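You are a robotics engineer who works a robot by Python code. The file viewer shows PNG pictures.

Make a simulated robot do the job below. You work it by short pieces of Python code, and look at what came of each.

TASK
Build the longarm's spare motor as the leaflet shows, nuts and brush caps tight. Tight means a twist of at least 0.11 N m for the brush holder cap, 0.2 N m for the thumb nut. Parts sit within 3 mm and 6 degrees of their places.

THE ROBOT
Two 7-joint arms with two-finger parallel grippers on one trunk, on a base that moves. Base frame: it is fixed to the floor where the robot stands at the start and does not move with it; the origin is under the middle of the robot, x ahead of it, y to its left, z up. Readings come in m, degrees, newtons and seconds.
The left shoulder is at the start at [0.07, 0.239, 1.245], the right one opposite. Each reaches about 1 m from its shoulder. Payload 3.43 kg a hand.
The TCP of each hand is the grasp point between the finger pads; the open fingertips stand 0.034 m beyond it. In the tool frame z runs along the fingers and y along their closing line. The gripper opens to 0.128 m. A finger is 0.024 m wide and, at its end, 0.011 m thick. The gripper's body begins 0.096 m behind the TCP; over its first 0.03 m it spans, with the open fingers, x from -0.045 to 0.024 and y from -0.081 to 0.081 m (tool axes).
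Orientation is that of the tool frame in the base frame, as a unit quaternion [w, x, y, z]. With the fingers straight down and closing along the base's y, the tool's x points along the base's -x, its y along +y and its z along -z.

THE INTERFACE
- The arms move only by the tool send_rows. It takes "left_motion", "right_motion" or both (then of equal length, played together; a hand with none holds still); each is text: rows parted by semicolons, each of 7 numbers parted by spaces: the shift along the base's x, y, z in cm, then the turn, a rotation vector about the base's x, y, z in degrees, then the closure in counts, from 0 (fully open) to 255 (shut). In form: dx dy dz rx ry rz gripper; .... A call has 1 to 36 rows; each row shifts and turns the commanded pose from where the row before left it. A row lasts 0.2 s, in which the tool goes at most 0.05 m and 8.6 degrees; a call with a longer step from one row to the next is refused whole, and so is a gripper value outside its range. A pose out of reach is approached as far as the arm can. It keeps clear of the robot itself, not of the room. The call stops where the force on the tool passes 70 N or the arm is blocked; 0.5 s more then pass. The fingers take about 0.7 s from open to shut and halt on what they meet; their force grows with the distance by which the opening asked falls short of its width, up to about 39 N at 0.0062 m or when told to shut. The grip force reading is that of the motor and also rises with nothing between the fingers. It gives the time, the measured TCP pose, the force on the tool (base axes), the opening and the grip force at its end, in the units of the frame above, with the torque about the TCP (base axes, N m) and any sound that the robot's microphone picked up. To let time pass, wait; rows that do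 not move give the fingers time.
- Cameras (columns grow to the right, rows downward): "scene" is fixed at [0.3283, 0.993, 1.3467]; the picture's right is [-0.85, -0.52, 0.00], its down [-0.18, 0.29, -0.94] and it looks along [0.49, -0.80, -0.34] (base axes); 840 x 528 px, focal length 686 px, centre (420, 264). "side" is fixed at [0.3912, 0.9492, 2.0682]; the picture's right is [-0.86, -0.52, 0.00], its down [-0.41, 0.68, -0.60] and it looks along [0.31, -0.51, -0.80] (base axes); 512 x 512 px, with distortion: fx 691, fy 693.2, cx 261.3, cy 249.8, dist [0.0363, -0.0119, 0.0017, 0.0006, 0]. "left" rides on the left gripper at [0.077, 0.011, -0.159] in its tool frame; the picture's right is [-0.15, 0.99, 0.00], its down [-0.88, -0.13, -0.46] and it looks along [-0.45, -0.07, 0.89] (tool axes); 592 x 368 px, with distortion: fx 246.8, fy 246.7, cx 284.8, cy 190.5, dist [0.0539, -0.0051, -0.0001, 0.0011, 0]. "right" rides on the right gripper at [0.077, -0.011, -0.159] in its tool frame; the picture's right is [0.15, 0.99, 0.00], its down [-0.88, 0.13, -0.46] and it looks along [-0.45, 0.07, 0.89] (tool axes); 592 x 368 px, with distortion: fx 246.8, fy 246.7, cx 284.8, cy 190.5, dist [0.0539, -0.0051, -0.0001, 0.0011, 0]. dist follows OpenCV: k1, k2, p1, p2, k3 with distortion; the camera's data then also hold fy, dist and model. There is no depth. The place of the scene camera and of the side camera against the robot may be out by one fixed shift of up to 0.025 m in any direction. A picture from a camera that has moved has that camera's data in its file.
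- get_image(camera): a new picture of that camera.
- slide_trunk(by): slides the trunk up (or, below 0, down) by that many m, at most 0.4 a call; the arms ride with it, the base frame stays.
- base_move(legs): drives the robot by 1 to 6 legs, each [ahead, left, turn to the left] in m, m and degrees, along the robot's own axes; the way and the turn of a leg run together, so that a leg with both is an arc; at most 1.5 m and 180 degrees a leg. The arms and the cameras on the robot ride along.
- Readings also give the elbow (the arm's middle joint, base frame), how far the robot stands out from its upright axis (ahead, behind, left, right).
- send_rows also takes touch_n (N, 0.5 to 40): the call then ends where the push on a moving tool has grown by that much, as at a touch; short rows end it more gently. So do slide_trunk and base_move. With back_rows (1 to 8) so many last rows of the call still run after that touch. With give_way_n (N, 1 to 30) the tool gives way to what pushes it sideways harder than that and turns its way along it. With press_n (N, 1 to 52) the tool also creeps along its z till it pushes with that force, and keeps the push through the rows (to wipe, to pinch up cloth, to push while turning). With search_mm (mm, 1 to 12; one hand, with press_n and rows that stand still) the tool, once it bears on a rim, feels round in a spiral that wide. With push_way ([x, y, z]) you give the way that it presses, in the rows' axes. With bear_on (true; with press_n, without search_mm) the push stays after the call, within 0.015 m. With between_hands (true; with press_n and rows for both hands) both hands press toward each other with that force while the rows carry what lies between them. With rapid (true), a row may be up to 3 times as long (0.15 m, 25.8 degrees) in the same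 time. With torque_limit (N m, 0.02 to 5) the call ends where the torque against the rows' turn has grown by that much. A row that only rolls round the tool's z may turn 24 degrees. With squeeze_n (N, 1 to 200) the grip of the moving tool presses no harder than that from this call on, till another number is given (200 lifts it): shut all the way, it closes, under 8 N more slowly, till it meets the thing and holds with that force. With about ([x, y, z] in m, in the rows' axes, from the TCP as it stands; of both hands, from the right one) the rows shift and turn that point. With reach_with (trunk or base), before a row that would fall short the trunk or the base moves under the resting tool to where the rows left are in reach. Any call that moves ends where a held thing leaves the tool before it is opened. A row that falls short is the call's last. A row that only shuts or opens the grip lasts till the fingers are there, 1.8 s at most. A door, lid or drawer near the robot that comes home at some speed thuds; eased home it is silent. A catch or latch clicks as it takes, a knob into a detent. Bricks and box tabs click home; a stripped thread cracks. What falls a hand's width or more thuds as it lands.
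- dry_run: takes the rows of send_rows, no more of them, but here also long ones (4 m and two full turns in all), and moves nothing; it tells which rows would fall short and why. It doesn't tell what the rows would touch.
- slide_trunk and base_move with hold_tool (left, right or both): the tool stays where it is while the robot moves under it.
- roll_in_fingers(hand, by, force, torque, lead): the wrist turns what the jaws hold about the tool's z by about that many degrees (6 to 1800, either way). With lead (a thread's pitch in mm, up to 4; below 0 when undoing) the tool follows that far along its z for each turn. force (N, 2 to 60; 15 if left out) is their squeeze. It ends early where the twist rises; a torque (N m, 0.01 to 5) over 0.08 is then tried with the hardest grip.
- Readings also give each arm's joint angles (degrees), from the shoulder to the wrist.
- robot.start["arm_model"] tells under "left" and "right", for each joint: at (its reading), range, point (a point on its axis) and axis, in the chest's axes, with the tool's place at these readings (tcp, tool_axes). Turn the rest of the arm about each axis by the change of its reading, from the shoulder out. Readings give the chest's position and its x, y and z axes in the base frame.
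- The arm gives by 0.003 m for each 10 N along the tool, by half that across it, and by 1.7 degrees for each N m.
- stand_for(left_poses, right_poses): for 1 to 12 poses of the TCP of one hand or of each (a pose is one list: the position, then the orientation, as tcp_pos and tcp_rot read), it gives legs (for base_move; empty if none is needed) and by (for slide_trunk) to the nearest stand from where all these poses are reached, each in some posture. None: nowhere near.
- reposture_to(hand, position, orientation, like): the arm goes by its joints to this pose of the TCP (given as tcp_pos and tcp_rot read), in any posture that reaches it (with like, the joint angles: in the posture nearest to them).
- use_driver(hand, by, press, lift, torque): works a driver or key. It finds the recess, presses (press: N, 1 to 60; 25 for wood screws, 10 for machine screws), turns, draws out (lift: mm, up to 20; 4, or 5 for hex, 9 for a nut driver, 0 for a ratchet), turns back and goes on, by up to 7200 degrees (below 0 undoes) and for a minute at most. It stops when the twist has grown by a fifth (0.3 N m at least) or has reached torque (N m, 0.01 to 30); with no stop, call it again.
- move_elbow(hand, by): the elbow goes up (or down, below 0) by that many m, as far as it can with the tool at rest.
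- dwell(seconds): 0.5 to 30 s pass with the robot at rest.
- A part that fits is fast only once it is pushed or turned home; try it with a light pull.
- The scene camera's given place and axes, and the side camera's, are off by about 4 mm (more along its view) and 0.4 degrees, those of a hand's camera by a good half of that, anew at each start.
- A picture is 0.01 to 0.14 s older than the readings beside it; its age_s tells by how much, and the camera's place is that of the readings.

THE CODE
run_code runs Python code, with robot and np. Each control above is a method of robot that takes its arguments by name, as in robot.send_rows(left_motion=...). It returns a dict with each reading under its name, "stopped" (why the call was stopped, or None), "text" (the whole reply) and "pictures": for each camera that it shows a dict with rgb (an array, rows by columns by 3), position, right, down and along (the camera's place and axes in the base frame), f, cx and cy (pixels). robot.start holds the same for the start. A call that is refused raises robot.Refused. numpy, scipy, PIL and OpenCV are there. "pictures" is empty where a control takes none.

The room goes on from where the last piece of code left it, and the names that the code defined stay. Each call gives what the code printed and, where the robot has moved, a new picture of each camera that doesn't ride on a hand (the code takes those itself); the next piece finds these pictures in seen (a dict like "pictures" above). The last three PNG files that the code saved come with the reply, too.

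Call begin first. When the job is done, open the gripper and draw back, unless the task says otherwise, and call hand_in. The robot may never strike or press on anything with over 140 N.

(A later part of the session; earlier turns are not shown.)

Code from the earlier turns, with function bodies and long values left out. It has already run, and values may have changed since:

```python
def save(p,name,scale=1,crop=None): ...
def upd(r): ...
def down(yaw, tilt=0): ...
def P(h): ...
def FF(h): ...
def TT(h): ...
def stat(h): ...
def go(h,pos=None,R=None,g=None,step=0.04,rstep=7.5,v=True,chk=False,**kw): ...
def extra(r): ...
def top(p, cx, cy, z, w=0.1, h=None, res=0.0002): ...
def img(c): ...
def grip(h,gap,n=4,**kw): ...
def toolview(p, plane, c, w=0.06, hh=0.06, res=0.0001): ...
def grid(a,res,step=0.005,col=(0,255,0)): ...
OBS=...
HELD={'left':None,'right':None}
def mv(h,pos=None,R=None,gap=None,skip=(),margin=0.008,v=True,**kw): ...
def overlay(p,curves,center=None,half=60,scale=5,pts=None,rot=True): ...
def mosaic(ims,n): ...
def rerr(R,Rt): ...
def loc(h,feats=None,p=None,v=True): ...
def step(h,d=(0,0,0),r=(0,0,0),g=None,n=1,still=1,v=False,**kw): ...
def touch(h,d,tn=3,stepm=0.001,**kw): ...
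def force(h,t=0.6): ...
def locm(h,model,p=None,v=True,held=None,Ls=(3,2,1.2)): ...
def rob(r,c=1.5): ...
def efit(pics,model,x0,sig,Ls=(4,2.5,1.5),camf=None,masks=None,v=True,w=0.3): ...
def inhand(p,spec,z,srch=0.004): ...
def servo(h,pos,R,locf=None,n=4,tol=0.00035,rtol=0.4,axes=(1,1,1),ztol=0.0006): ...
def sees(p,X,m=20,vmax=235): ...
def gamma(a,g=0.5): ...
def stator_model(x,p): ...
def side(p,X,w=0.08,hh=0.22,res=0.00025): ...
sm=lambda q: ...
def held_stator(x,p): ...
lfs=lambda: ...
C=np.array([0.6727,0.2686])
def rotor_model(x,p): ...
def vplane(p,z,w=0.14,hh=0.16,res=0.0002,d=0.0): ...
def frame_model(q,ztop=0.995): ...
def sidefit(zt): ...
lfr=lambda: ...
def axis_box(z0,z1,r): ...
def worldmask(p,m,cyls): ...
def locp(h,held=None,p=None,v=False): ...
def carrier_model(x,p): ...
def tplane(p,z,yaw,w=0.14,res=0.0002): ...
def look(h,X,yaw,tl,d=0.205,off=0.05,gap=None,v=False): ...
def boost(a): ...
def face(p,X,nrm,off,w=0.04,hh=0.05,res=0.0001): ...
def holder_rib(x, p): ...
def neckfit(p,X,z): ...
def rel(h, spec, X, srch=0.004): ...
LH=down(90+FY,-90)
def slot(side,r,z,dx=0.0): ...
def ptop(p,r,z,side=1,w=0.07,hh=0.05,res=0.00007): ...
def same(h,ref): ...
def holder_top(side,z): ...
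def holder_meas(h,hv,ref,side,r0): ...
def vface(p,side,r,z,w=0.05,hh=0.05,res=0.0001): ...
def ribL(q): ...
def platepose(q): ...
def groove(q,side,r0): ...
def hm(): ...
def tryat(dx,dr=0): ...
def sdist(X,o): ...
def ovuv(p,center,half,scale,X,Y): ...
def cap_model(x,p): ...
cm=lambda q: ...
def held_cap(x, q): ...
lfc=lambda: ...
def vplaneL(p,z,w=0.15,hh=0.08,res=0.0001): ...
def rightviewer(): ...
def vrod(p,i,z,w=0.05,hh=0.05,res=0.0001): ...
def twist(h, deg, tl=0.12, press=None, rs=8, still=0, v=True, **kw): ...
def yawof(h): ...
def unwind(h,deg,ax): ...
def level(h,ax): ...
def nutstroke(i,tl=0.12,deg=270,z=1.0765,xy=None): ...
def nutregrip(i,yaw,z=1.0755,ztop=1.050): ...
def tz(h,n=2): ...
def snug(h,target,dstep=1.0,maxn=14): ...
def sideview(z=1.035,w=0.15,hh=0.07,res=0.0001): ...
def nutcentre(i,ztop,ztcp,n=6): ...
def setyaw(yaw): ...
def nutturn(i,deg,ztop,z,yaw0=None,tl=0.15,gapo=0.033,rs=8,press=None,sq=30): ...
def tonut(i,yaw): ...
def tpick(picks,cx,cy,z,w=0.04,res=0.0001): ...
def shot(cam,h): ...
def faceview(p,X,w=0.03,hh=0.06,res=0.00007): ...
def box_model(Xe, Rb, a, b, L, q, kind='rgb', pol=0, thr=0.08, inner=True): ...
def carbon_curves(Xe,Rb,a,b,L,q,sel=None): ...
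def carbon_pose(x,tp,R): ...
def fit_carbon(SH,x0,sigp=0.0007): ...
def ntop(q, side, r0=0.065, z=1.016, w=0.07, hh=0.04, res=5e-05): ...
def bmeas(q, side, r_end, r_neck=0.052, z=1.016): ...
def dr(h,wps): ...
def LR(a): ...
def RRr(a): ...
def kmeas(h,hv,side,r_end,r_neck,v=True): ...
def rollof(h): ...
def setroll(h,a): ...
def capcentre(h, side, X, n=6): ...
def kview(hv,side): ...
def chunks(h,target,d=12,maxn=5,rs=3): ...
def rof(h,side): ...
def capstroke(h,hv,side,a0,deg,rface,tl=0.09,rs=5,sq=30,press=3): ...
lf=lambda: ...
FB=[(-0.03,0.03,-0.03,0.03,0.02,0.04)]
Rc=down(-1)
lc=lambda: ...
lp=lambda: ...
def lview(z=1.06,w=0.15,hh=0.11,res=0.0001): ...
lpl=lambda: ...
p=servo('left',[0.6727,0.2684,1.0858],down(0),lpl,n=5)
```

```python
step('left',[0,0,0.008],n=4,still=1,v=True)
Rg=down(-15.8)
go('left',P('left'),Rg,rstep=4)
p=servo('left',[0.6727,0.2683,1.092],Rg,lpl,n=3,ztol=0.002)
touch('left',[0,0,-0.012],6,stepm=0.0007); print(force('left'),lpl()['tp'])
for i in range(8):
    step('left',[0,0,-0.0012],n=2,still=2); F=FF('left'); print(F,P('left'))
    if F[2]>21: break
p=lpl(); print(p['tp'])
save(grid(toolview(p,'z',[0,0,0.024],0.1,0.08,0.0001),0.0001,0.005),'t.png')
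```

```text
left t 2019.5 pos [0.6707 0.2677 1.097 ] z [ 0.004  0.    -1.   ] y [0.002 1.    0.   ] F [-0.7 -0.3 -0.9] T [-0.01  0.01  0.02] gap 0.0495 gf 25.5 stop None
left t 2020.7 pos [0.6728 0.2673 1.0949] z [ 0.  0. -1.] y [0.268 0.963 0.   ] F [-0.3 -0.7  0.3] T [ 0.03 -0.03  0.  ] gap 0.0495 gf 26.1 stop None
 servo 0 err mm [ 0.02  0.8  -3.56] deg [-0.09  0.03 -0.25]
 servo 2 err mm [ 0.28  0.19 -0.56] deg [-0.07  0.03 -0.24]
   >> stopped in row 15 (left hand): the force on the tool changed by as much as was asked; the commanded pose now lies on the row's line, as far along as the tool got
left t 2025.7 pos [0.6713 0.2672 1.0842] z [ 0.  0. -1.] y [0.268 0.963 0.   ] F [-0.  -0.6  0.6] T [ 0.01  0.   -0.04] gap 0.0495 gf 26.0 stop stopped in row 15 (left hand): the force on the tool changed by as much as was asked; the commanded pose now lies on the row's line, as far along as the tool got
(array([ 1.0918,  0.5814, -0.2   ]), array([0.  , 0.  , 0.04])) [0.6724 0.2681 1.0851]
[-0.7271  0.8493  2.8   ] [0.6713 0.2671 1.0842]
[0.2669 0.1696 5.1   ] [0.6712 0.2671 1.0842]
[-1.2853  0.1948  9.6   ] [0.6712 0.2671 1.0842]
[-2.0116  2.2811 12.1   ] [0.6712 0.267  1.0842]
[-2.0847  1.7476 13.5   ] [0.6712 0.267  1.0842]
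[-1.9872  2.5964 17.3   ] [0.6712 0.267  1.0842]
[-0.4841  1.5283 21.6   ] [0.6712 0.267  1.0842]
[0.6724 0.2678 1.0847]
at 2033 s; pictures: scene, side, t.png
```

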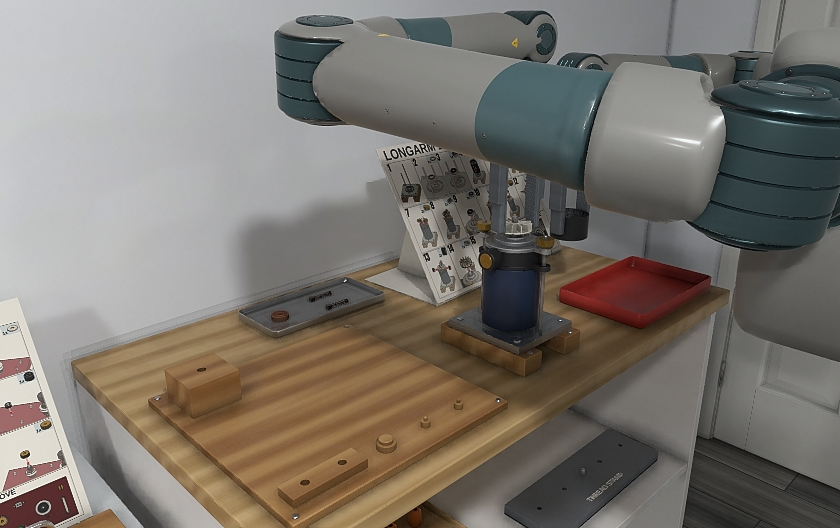

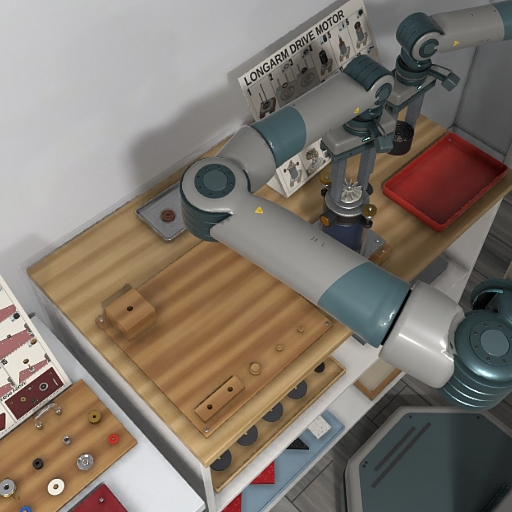

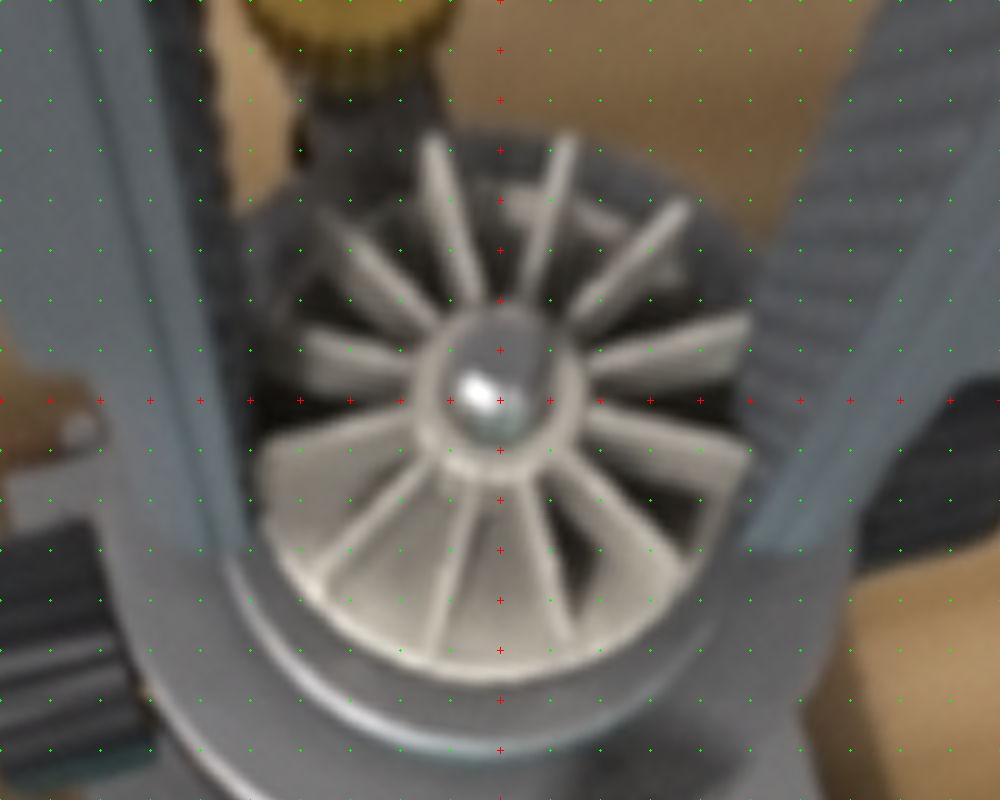

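```python
for i in range(8):
    step('left',[0,0,0.0012],n=1,still=2); F=FF('left')
    if F[2]<3.5: break
print(F,P('left'))
grip('left',0.068,n=5)
go('left',P('left')+[0,0,0.05],Rg,step=0.01)
mv('left',[C[0],C[1],1.135],down(0))
p=locp('left',v=True)
b=grid(top(p,C[0],C[1],1.061,0.15,0.08,0.0001),0.0001,0.005)
mv('left',[0.675,0.30,1.17],down(20),gap=0.128)
mv('left',[0.675,0.45,1.17],down(90))
mv('left',[0.675,0.50,1.12],down(90,-55))
mv('left',slot(1,0.16,1.06),LH)
mv('left',slot(1,0.105,1.045),LH)
save(mosaic([b,lview(1.055,0.15,0.08)],1),'t.png')
```

```text
[-0.8975 -0.1207  2.6   ] [0.6715 0.267  1.0842]
left t 2039.7 pos [0.6713 0.2679 1.1346] z [-0.008 -0.002 -1.   ] y [ 0.278  0.96  -0.004] F [-0.1  0.4 -0.8] T [-0.02 -0.    0.01] gap 0.0676 gf 0.0 stop None
left t 2040.8 pos [0.672  0.2677 1.1344] z [ 0.004  0.    -1.   ] y [-0.002  1.     0.   ] F [-0.6  0.   0.6] T [-0.02  0.    0.02] gap 0.0676 gf 0.0 stop None
locp corr [ 0.5  0.4 -0.2] [ 0.03 -0.04 -0.02] tp [0.6737 0.2683 1.1345]
left t 2042.0 pos [0.6753 0.301  1.1702] z [ 0.004  0.001 -1.   ] y [-0.341  0.94  -0.   ] F [ 0.5 -0.3 -1.1] T [-0.05 -0.02 -0.03] gap 0.128 gf 0.1 stop None
left t 2045.3 pos [0.6772 0.4505 1.1692] z [-0.001 -0.002 -1.   ] y [-1.     0.001  0.001] F [-0.1 -0.1 -0.6] T [0.01 0.01 0.  ] gap 0.128 gf 0.0 stop None
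left t 2048.3 pos [0.6735 0.4994 1.12  ] z [-0.001 -0.818 -0.575] y [-1.     0.002 -0.002] F [-0.4  0.2  1.1] T [0.04 0.01 0.  ] gap 0.128 gf 0.0 stop None
left t 2049.8 pos [0.6743 0.4278 1.059 ] z [-0.009 -1.     0.005] y [-1.     0.009  0.002] F [0.7 0.4 0.1] T [-0.01 -0.01 -0.01] gap 0.128 gf 0.0 stop None
left t 2051.5 pos [0.6748 0.3748 1.0451] z [-0.019 -1.     0.   ] y [-1.     0.019  0.   ] F [-0.  -0.2 -0.1] T [-0.02 -0.01  0.  ] gap 0.128 gf 0.1 stop None
at 2051 s; pictures: scene, side, t.png
```

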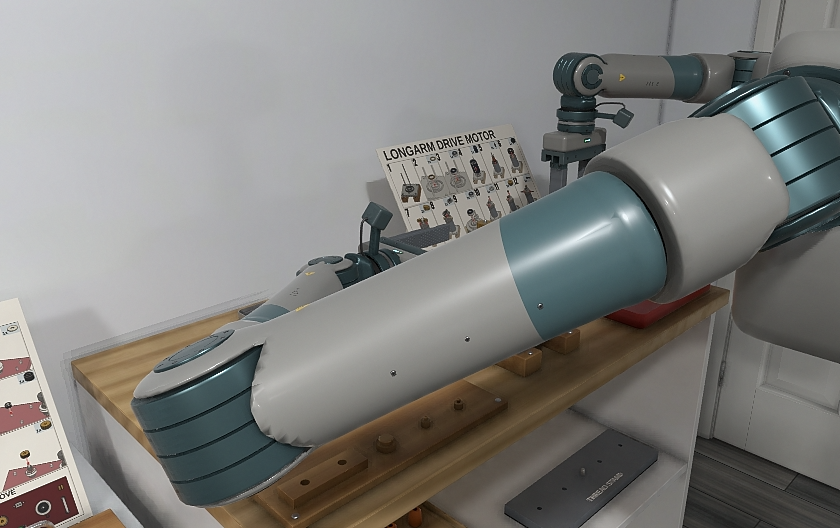

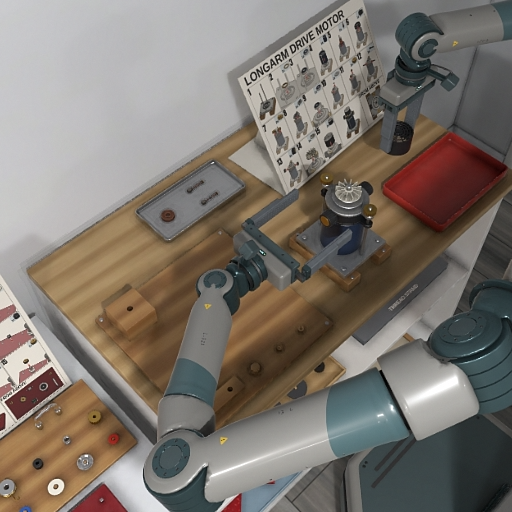

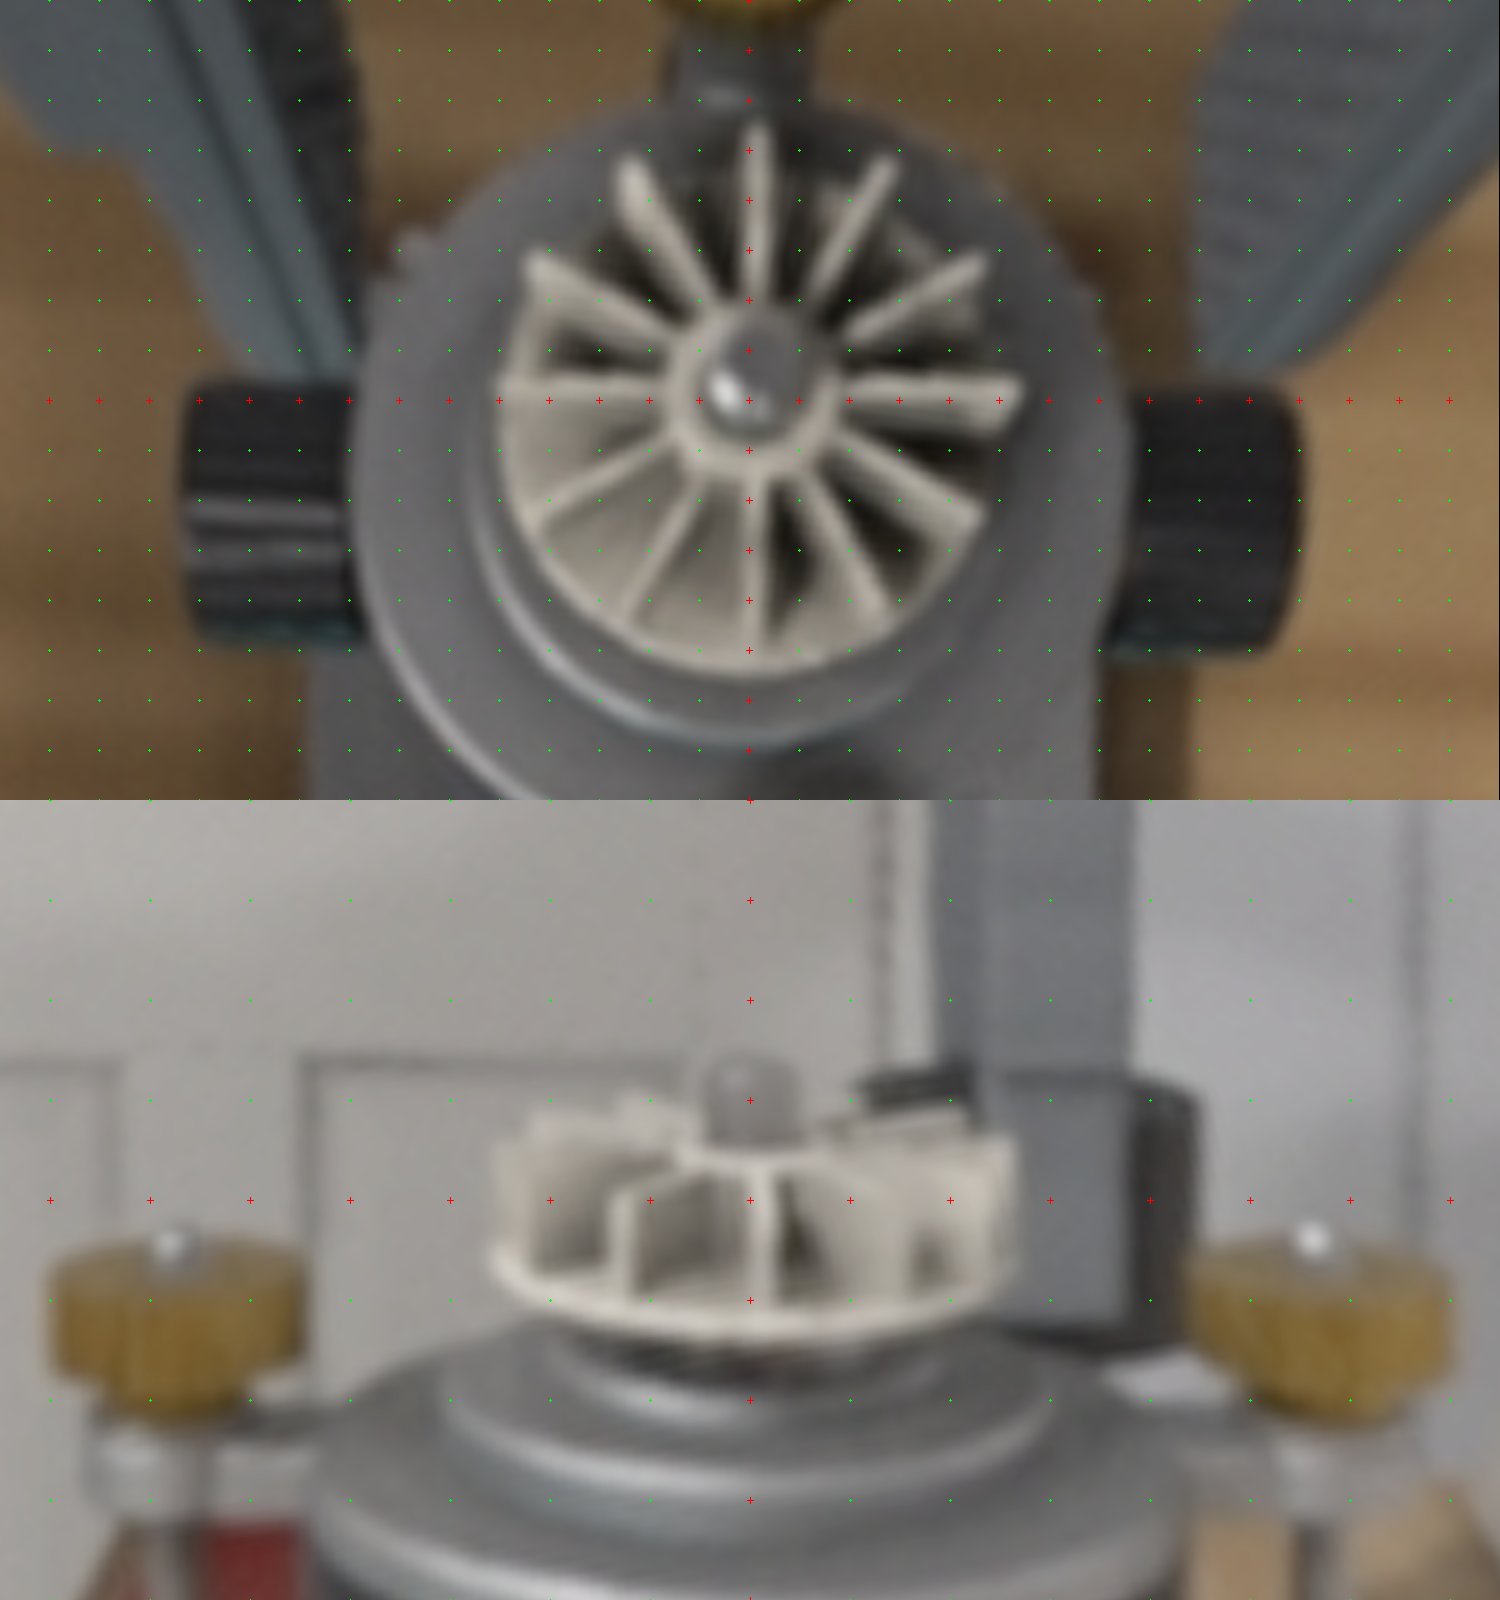

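```python
mv('right',[0.70,0.10,1.15],Rc)
mv('right',[0.6713,0.2683,1.15],Rc)
go('right',P('right')+[0,0,-0.022],Rc,step=0.01)
p=servo('right',[0.6713,0.2683,1.124],Rc,lp,n=3,tol=0.0006,ztol=0.002)
a=lview(1.08,0.15,0.08)
touch('right',[0,0,-0.033],5,stepm=0.002)
p=servo('right',[0.6713,0.2683,1.089],Rc,lp,n=4,ztol=0.0012)
save(mosaic([a,lview(1.055,0.15,0.08)],1),'sv.png')
```

```text
right t 2052.8 pos [0.7007 0.0993 1.1522] z [-0.002 -0.    -1.   ] y [ 0.016  1.    -0.   ] F [ 0.5 -0.4 -0.5] T [-0.02  0.01 -0.01] gap 0.0671 gf 18.4 stop None
right t 2054.4 pos [0.671  0.2676 1.1487] z [ 0.  0. -1.] y [0.016 1.    0.   ] F [ 0.2  0.3 -0.4] T [ 0.03 -0.01  0.  ] gap 0.0671 gf 18.2 stop None
right t 2055.6 pos [0.6701 0.2691 1.1264] z [ 0.  0. -1.] y [0.016 1.    0.   ] F [-0.4  0.4  0.1] T [-0.   -0.03  0.03] gap 0.0671 gf 18.1 stop None
 servo 0 err mm [ 1.05 -0.77 -2.45] deg [ 0.   -0.1   0.01]
 servo 1 err mm [-0.17 -0.03 -0.77] deg [-0.06 -0.09  0.02]
right t 2060.4 pos [0.6722 0.269  1.0912] z [ 0.  0. -1.] y [0.016 1.    0.   ] F [-0.8 -0.9 -0.3] T [0.02 0.   0.  ] gap 0.0671 gf 17.8 stop None
 servo 0 err mm [-0.8  -0.59 -1.78] deg [-0.03 -0.06 -0.05]
 servo 4 err mm [ 0.07  0.05 -0.1 ] deg [-0.02 -0.06 -0.07]
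at 2063 s; pictures: scene, side, sv.png
```

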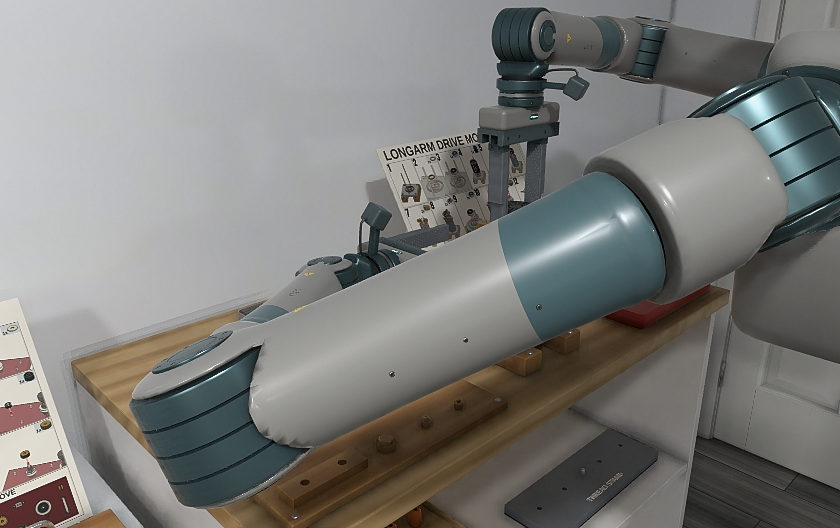

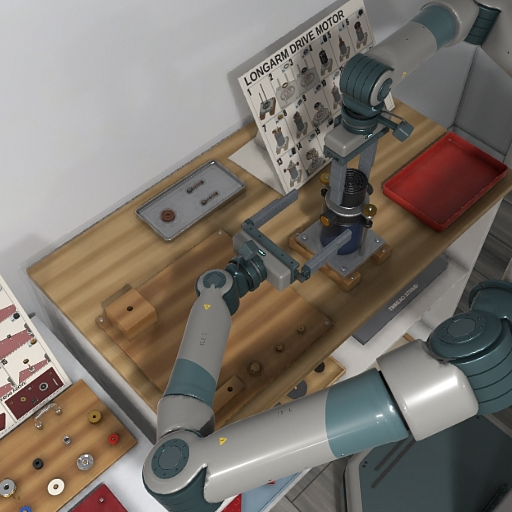

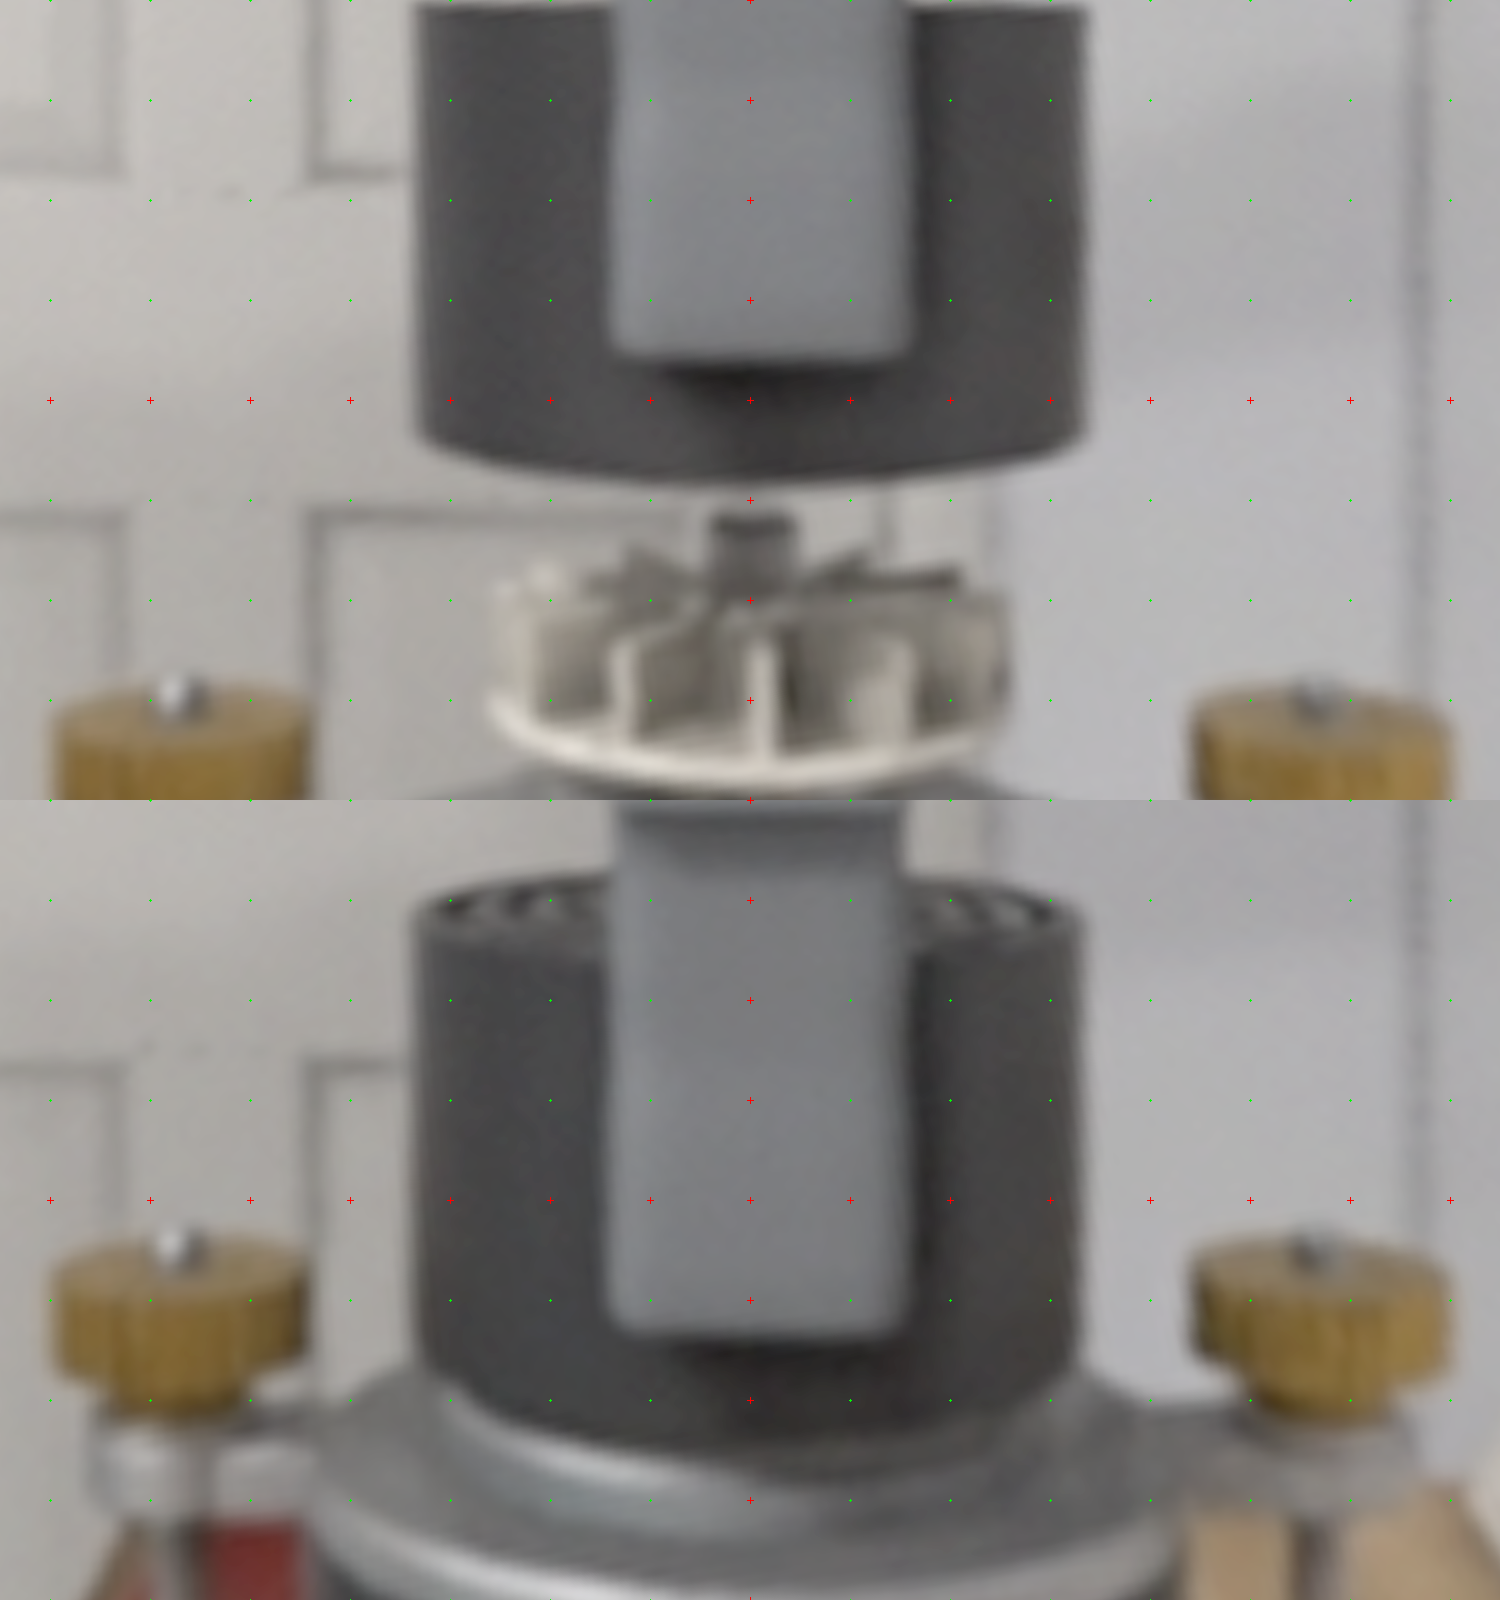

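```python
r=touch('right',[0,0,-0.0145],6,stepm=0.0007)
p=lp(); print(p['tp'],force('right'))
if 'snap' in r['text'].split('heard')[-1][:30]:
    grip('right',0.095,n=5); HELD['right']=None
    OBS['cover']=('c',C[0],C[1],0.034,1.077)
    go('right',P('right')+[0,0,0.06],Rc,step=0.01)
    p=locp('right',v=True)
    save(mosaic([grid(gamma(top(p,C[0],C[1],1.076,0.15,0.1,0.0001),0.7),0.0001,0.005),lview(1.045,0.15,0.1)],1),'sv.png')
```

```text
>> heard: snap
   >> stopped in row 20 (right hand): the force on the tool changed by as much as was asked; the commanded pose now lies on the row's line, as far along as the tool got
right t 2067.9 pos [0.6717 0.2683 1.0782] z [ 0.  0. -1.] y [0.016 1.    0.   ] F [ 0.8  1.2 -0.2] T [ 0.03 -0.02  0.01] gap 0.0671 gf 18.3 stop stopped in row 20 (right hand): the force on the tool changed by as much as was asked; the commanded pose now lies on the row's line, as far along as the tool got
[0.6716 0.2683 1.0784] (array([ 1.0678,  1.0907, -0.3   ]), array([ 0.017 ,  0.0145, -0.01  ]))
right t 2071.5 pos [0.6723 0.2682 1.1402] z [-0.002 -0.    -1.   ] y [ 0.016  1.    -0.   ] F [ 0.1 -0.3  0. ] T [ 0.01  0.   -0.02] gap 0.0952 gf 0.1 stop None
locp corr [-0.2  0.6 -0.2] [ 0.03 -0.   -0.01] tp [0.6721 0.2683 1.1398]
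at 2072 s; pictures: scene, side, sv.png
```

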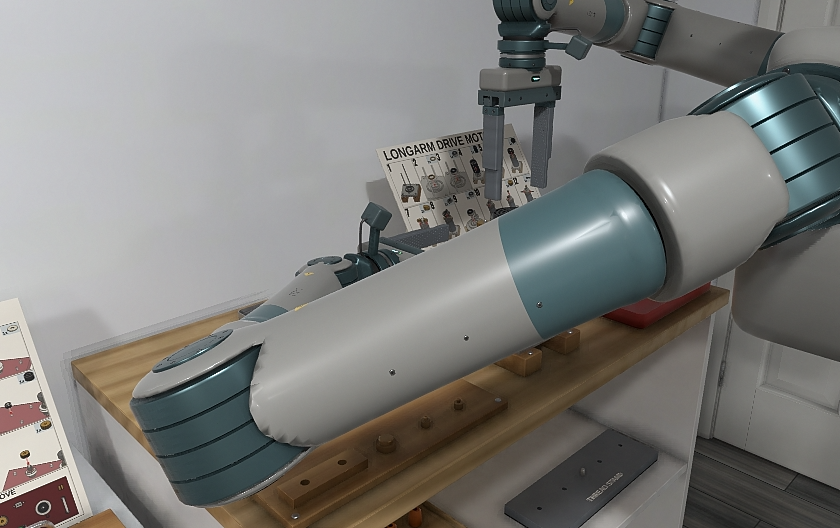

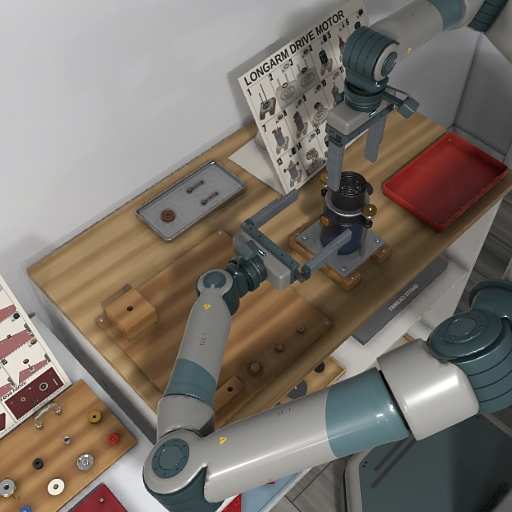

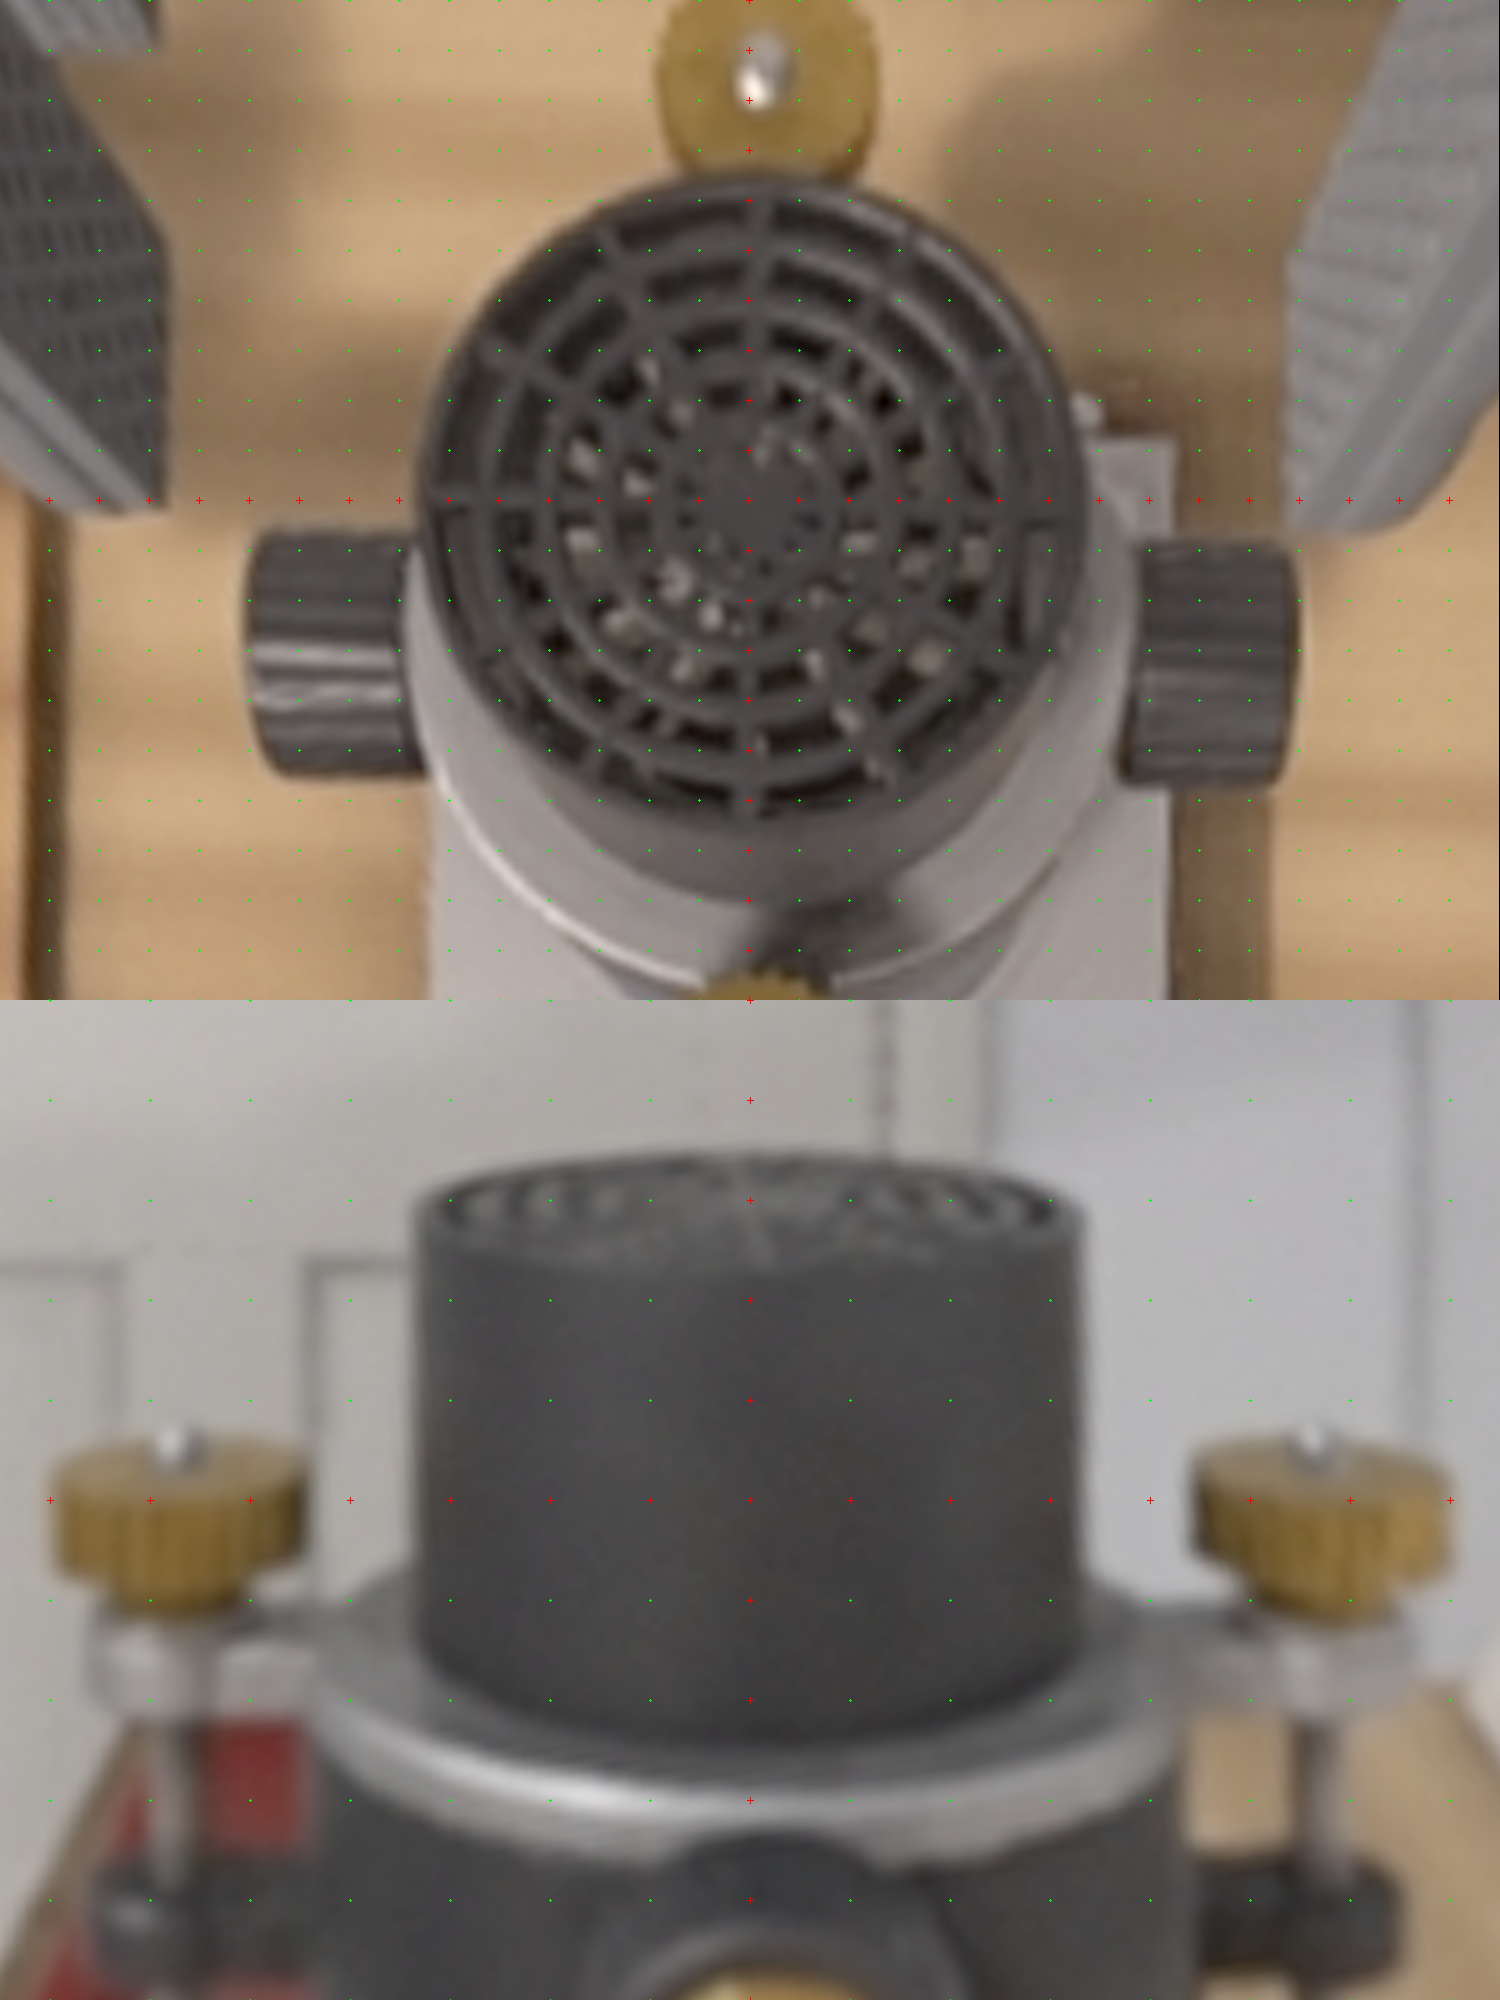

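```python
mv('right',[0.672,0.24,1.20],Rc,gap=0.128)
mv('right',[0.63,0.03,1.22],down(-20))
mv('left',slot(1,0.18,1.08),LH)
q=img('left'); save(gamma(q['rgb'],0.8),'l.png',2)
mv('left',[0.675,0.52,1.13],down(90,-55))
mv('left',[0.70,0.60,1.21],down(90))
mv('left',[0.74,0.76,1.21],down(90))
r=upd(robot.dwell(seconds=2)); extra(r)
s=img('scene'); save(s,'s.png',5,(420,170,600,390))
s=img('side'); save(s,'d.png',6,(270,140,410,300))
```

```text
right t 2073.0 pos [0.6732 0.2403 1.1991] z [-0.     0.004 -1.   ] y [0.026 1.    0.004] F [0.8 0.3 0.5] T [ 0.01  0.   -0.03] gap 0.128 gf 0.1 stop None
right t 2075.5 pos [0.6276 0.0294 1.2203] z [-0.    -0.004 -1.   ] y [ 0.337  0.941 -0.004] F [-0.7 -0.2 -0.8] T [ 0.   -0.01 -0.02] gap 0.128 gf 0.0 stop None
left t 2076.7 pos [0.6764 0.4491 1.0804] z [-0.019 -1.     0.   ] y [-1.     0.019  0.   ] F [ 0.6  0.2 -0.5] T [ 0.05  0.02 -0.02] gap 0.128 gf 0.1 stop None
left t 2078.6 pos [0.676  0.5207 1.1304] z [ 0.006 -0.818 -0.576] y [-1.    -0.004 -0.005] F [-0.5  0.2 -0.9] T [-0.03  0.02 -0.01] gap 0.128 gf 0.1 stop None
left t 2081.0 pos [0.6991 0.5998 1.2099] z [ 0.002 -0.004 -1.   ] y [-1.    -0.001 -0.002] F [-0.8 -0.4 -0.3] T [ 0.02 -0.    0.01] gap 0.128 gf 0.2 stop None
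left t 2082.8 pos [0.7386 0.7601 1.2092] z [-0.003  0.002 -1.   ] y [-1.     0.004  0.003] F [ 0.9 -0.4 -0.7] T [ 0.05 -0.02  0.01] gap 0.128 gf 0.1 stop None
at 2085 s; pictures: scene, side, l.png, s.png, d.png
```

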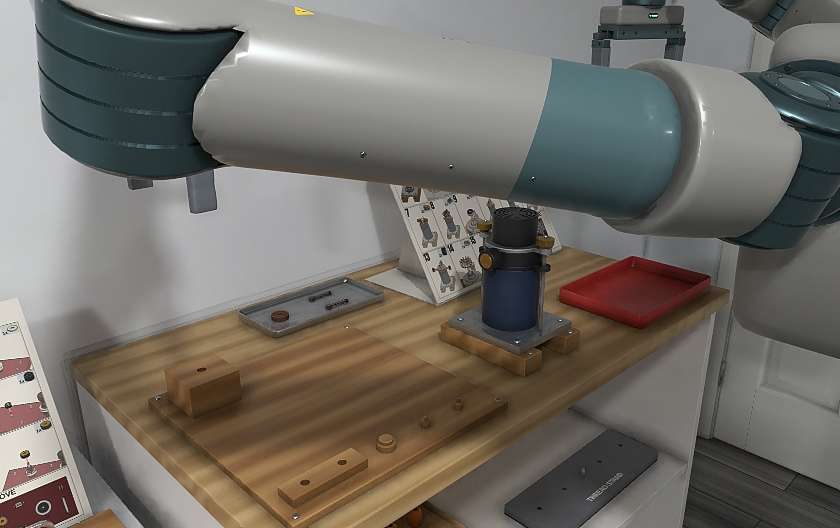

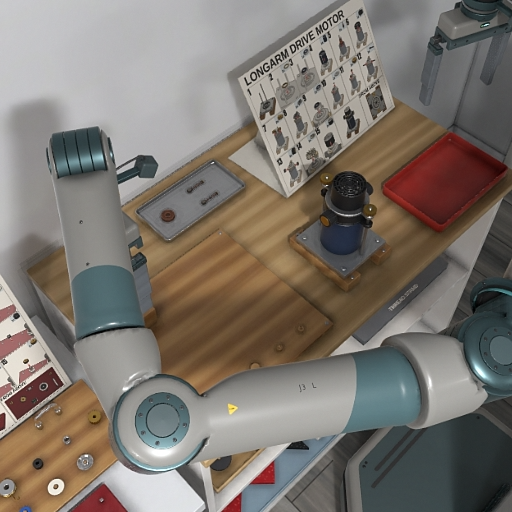

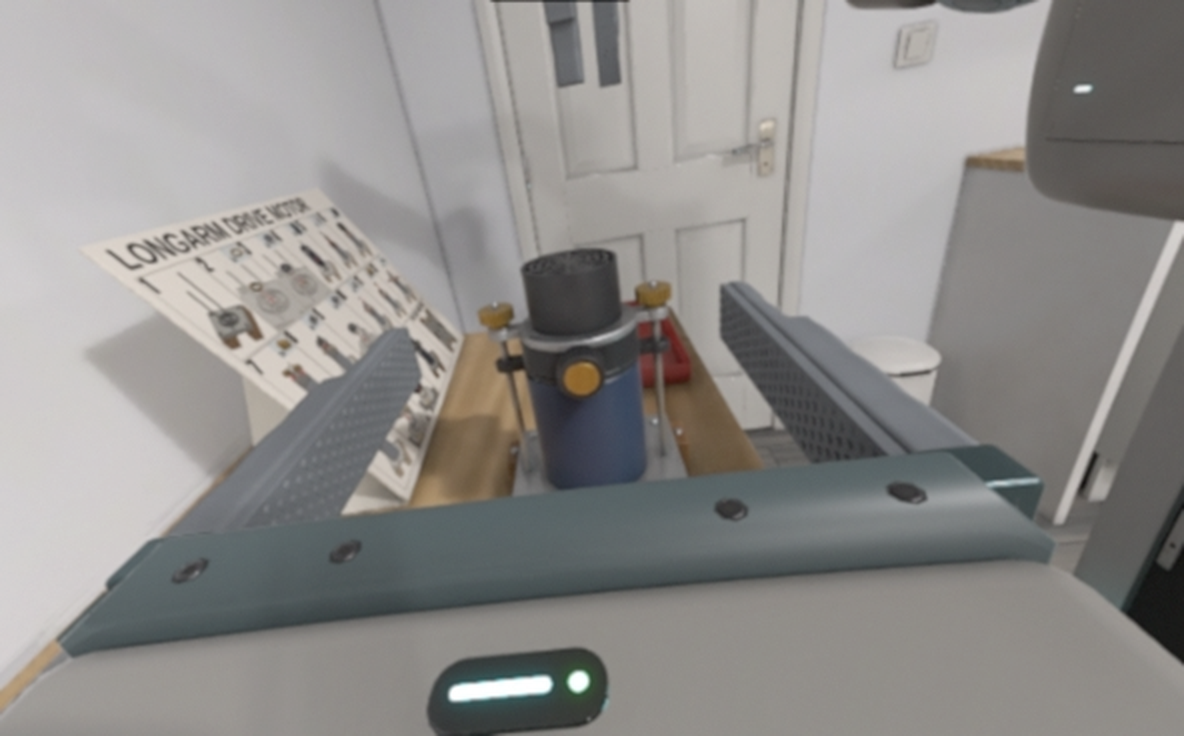

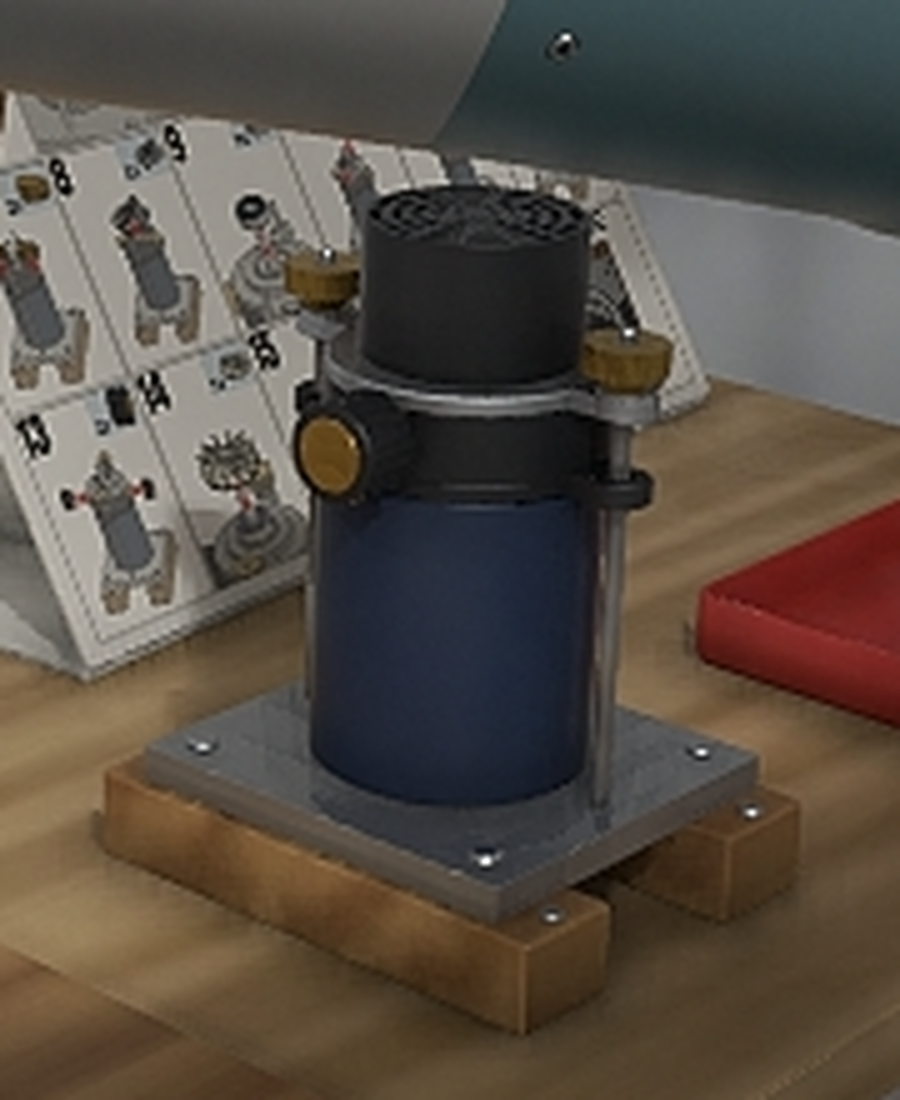

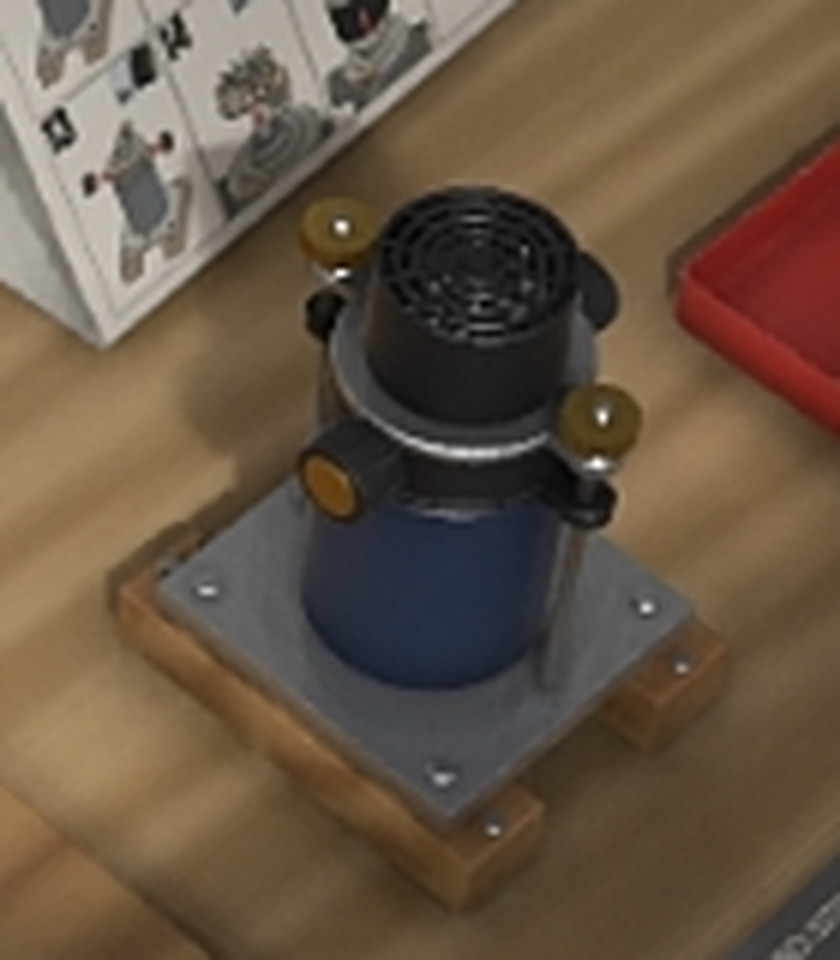

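Request:
hand_in()

```text
Handed in.
```

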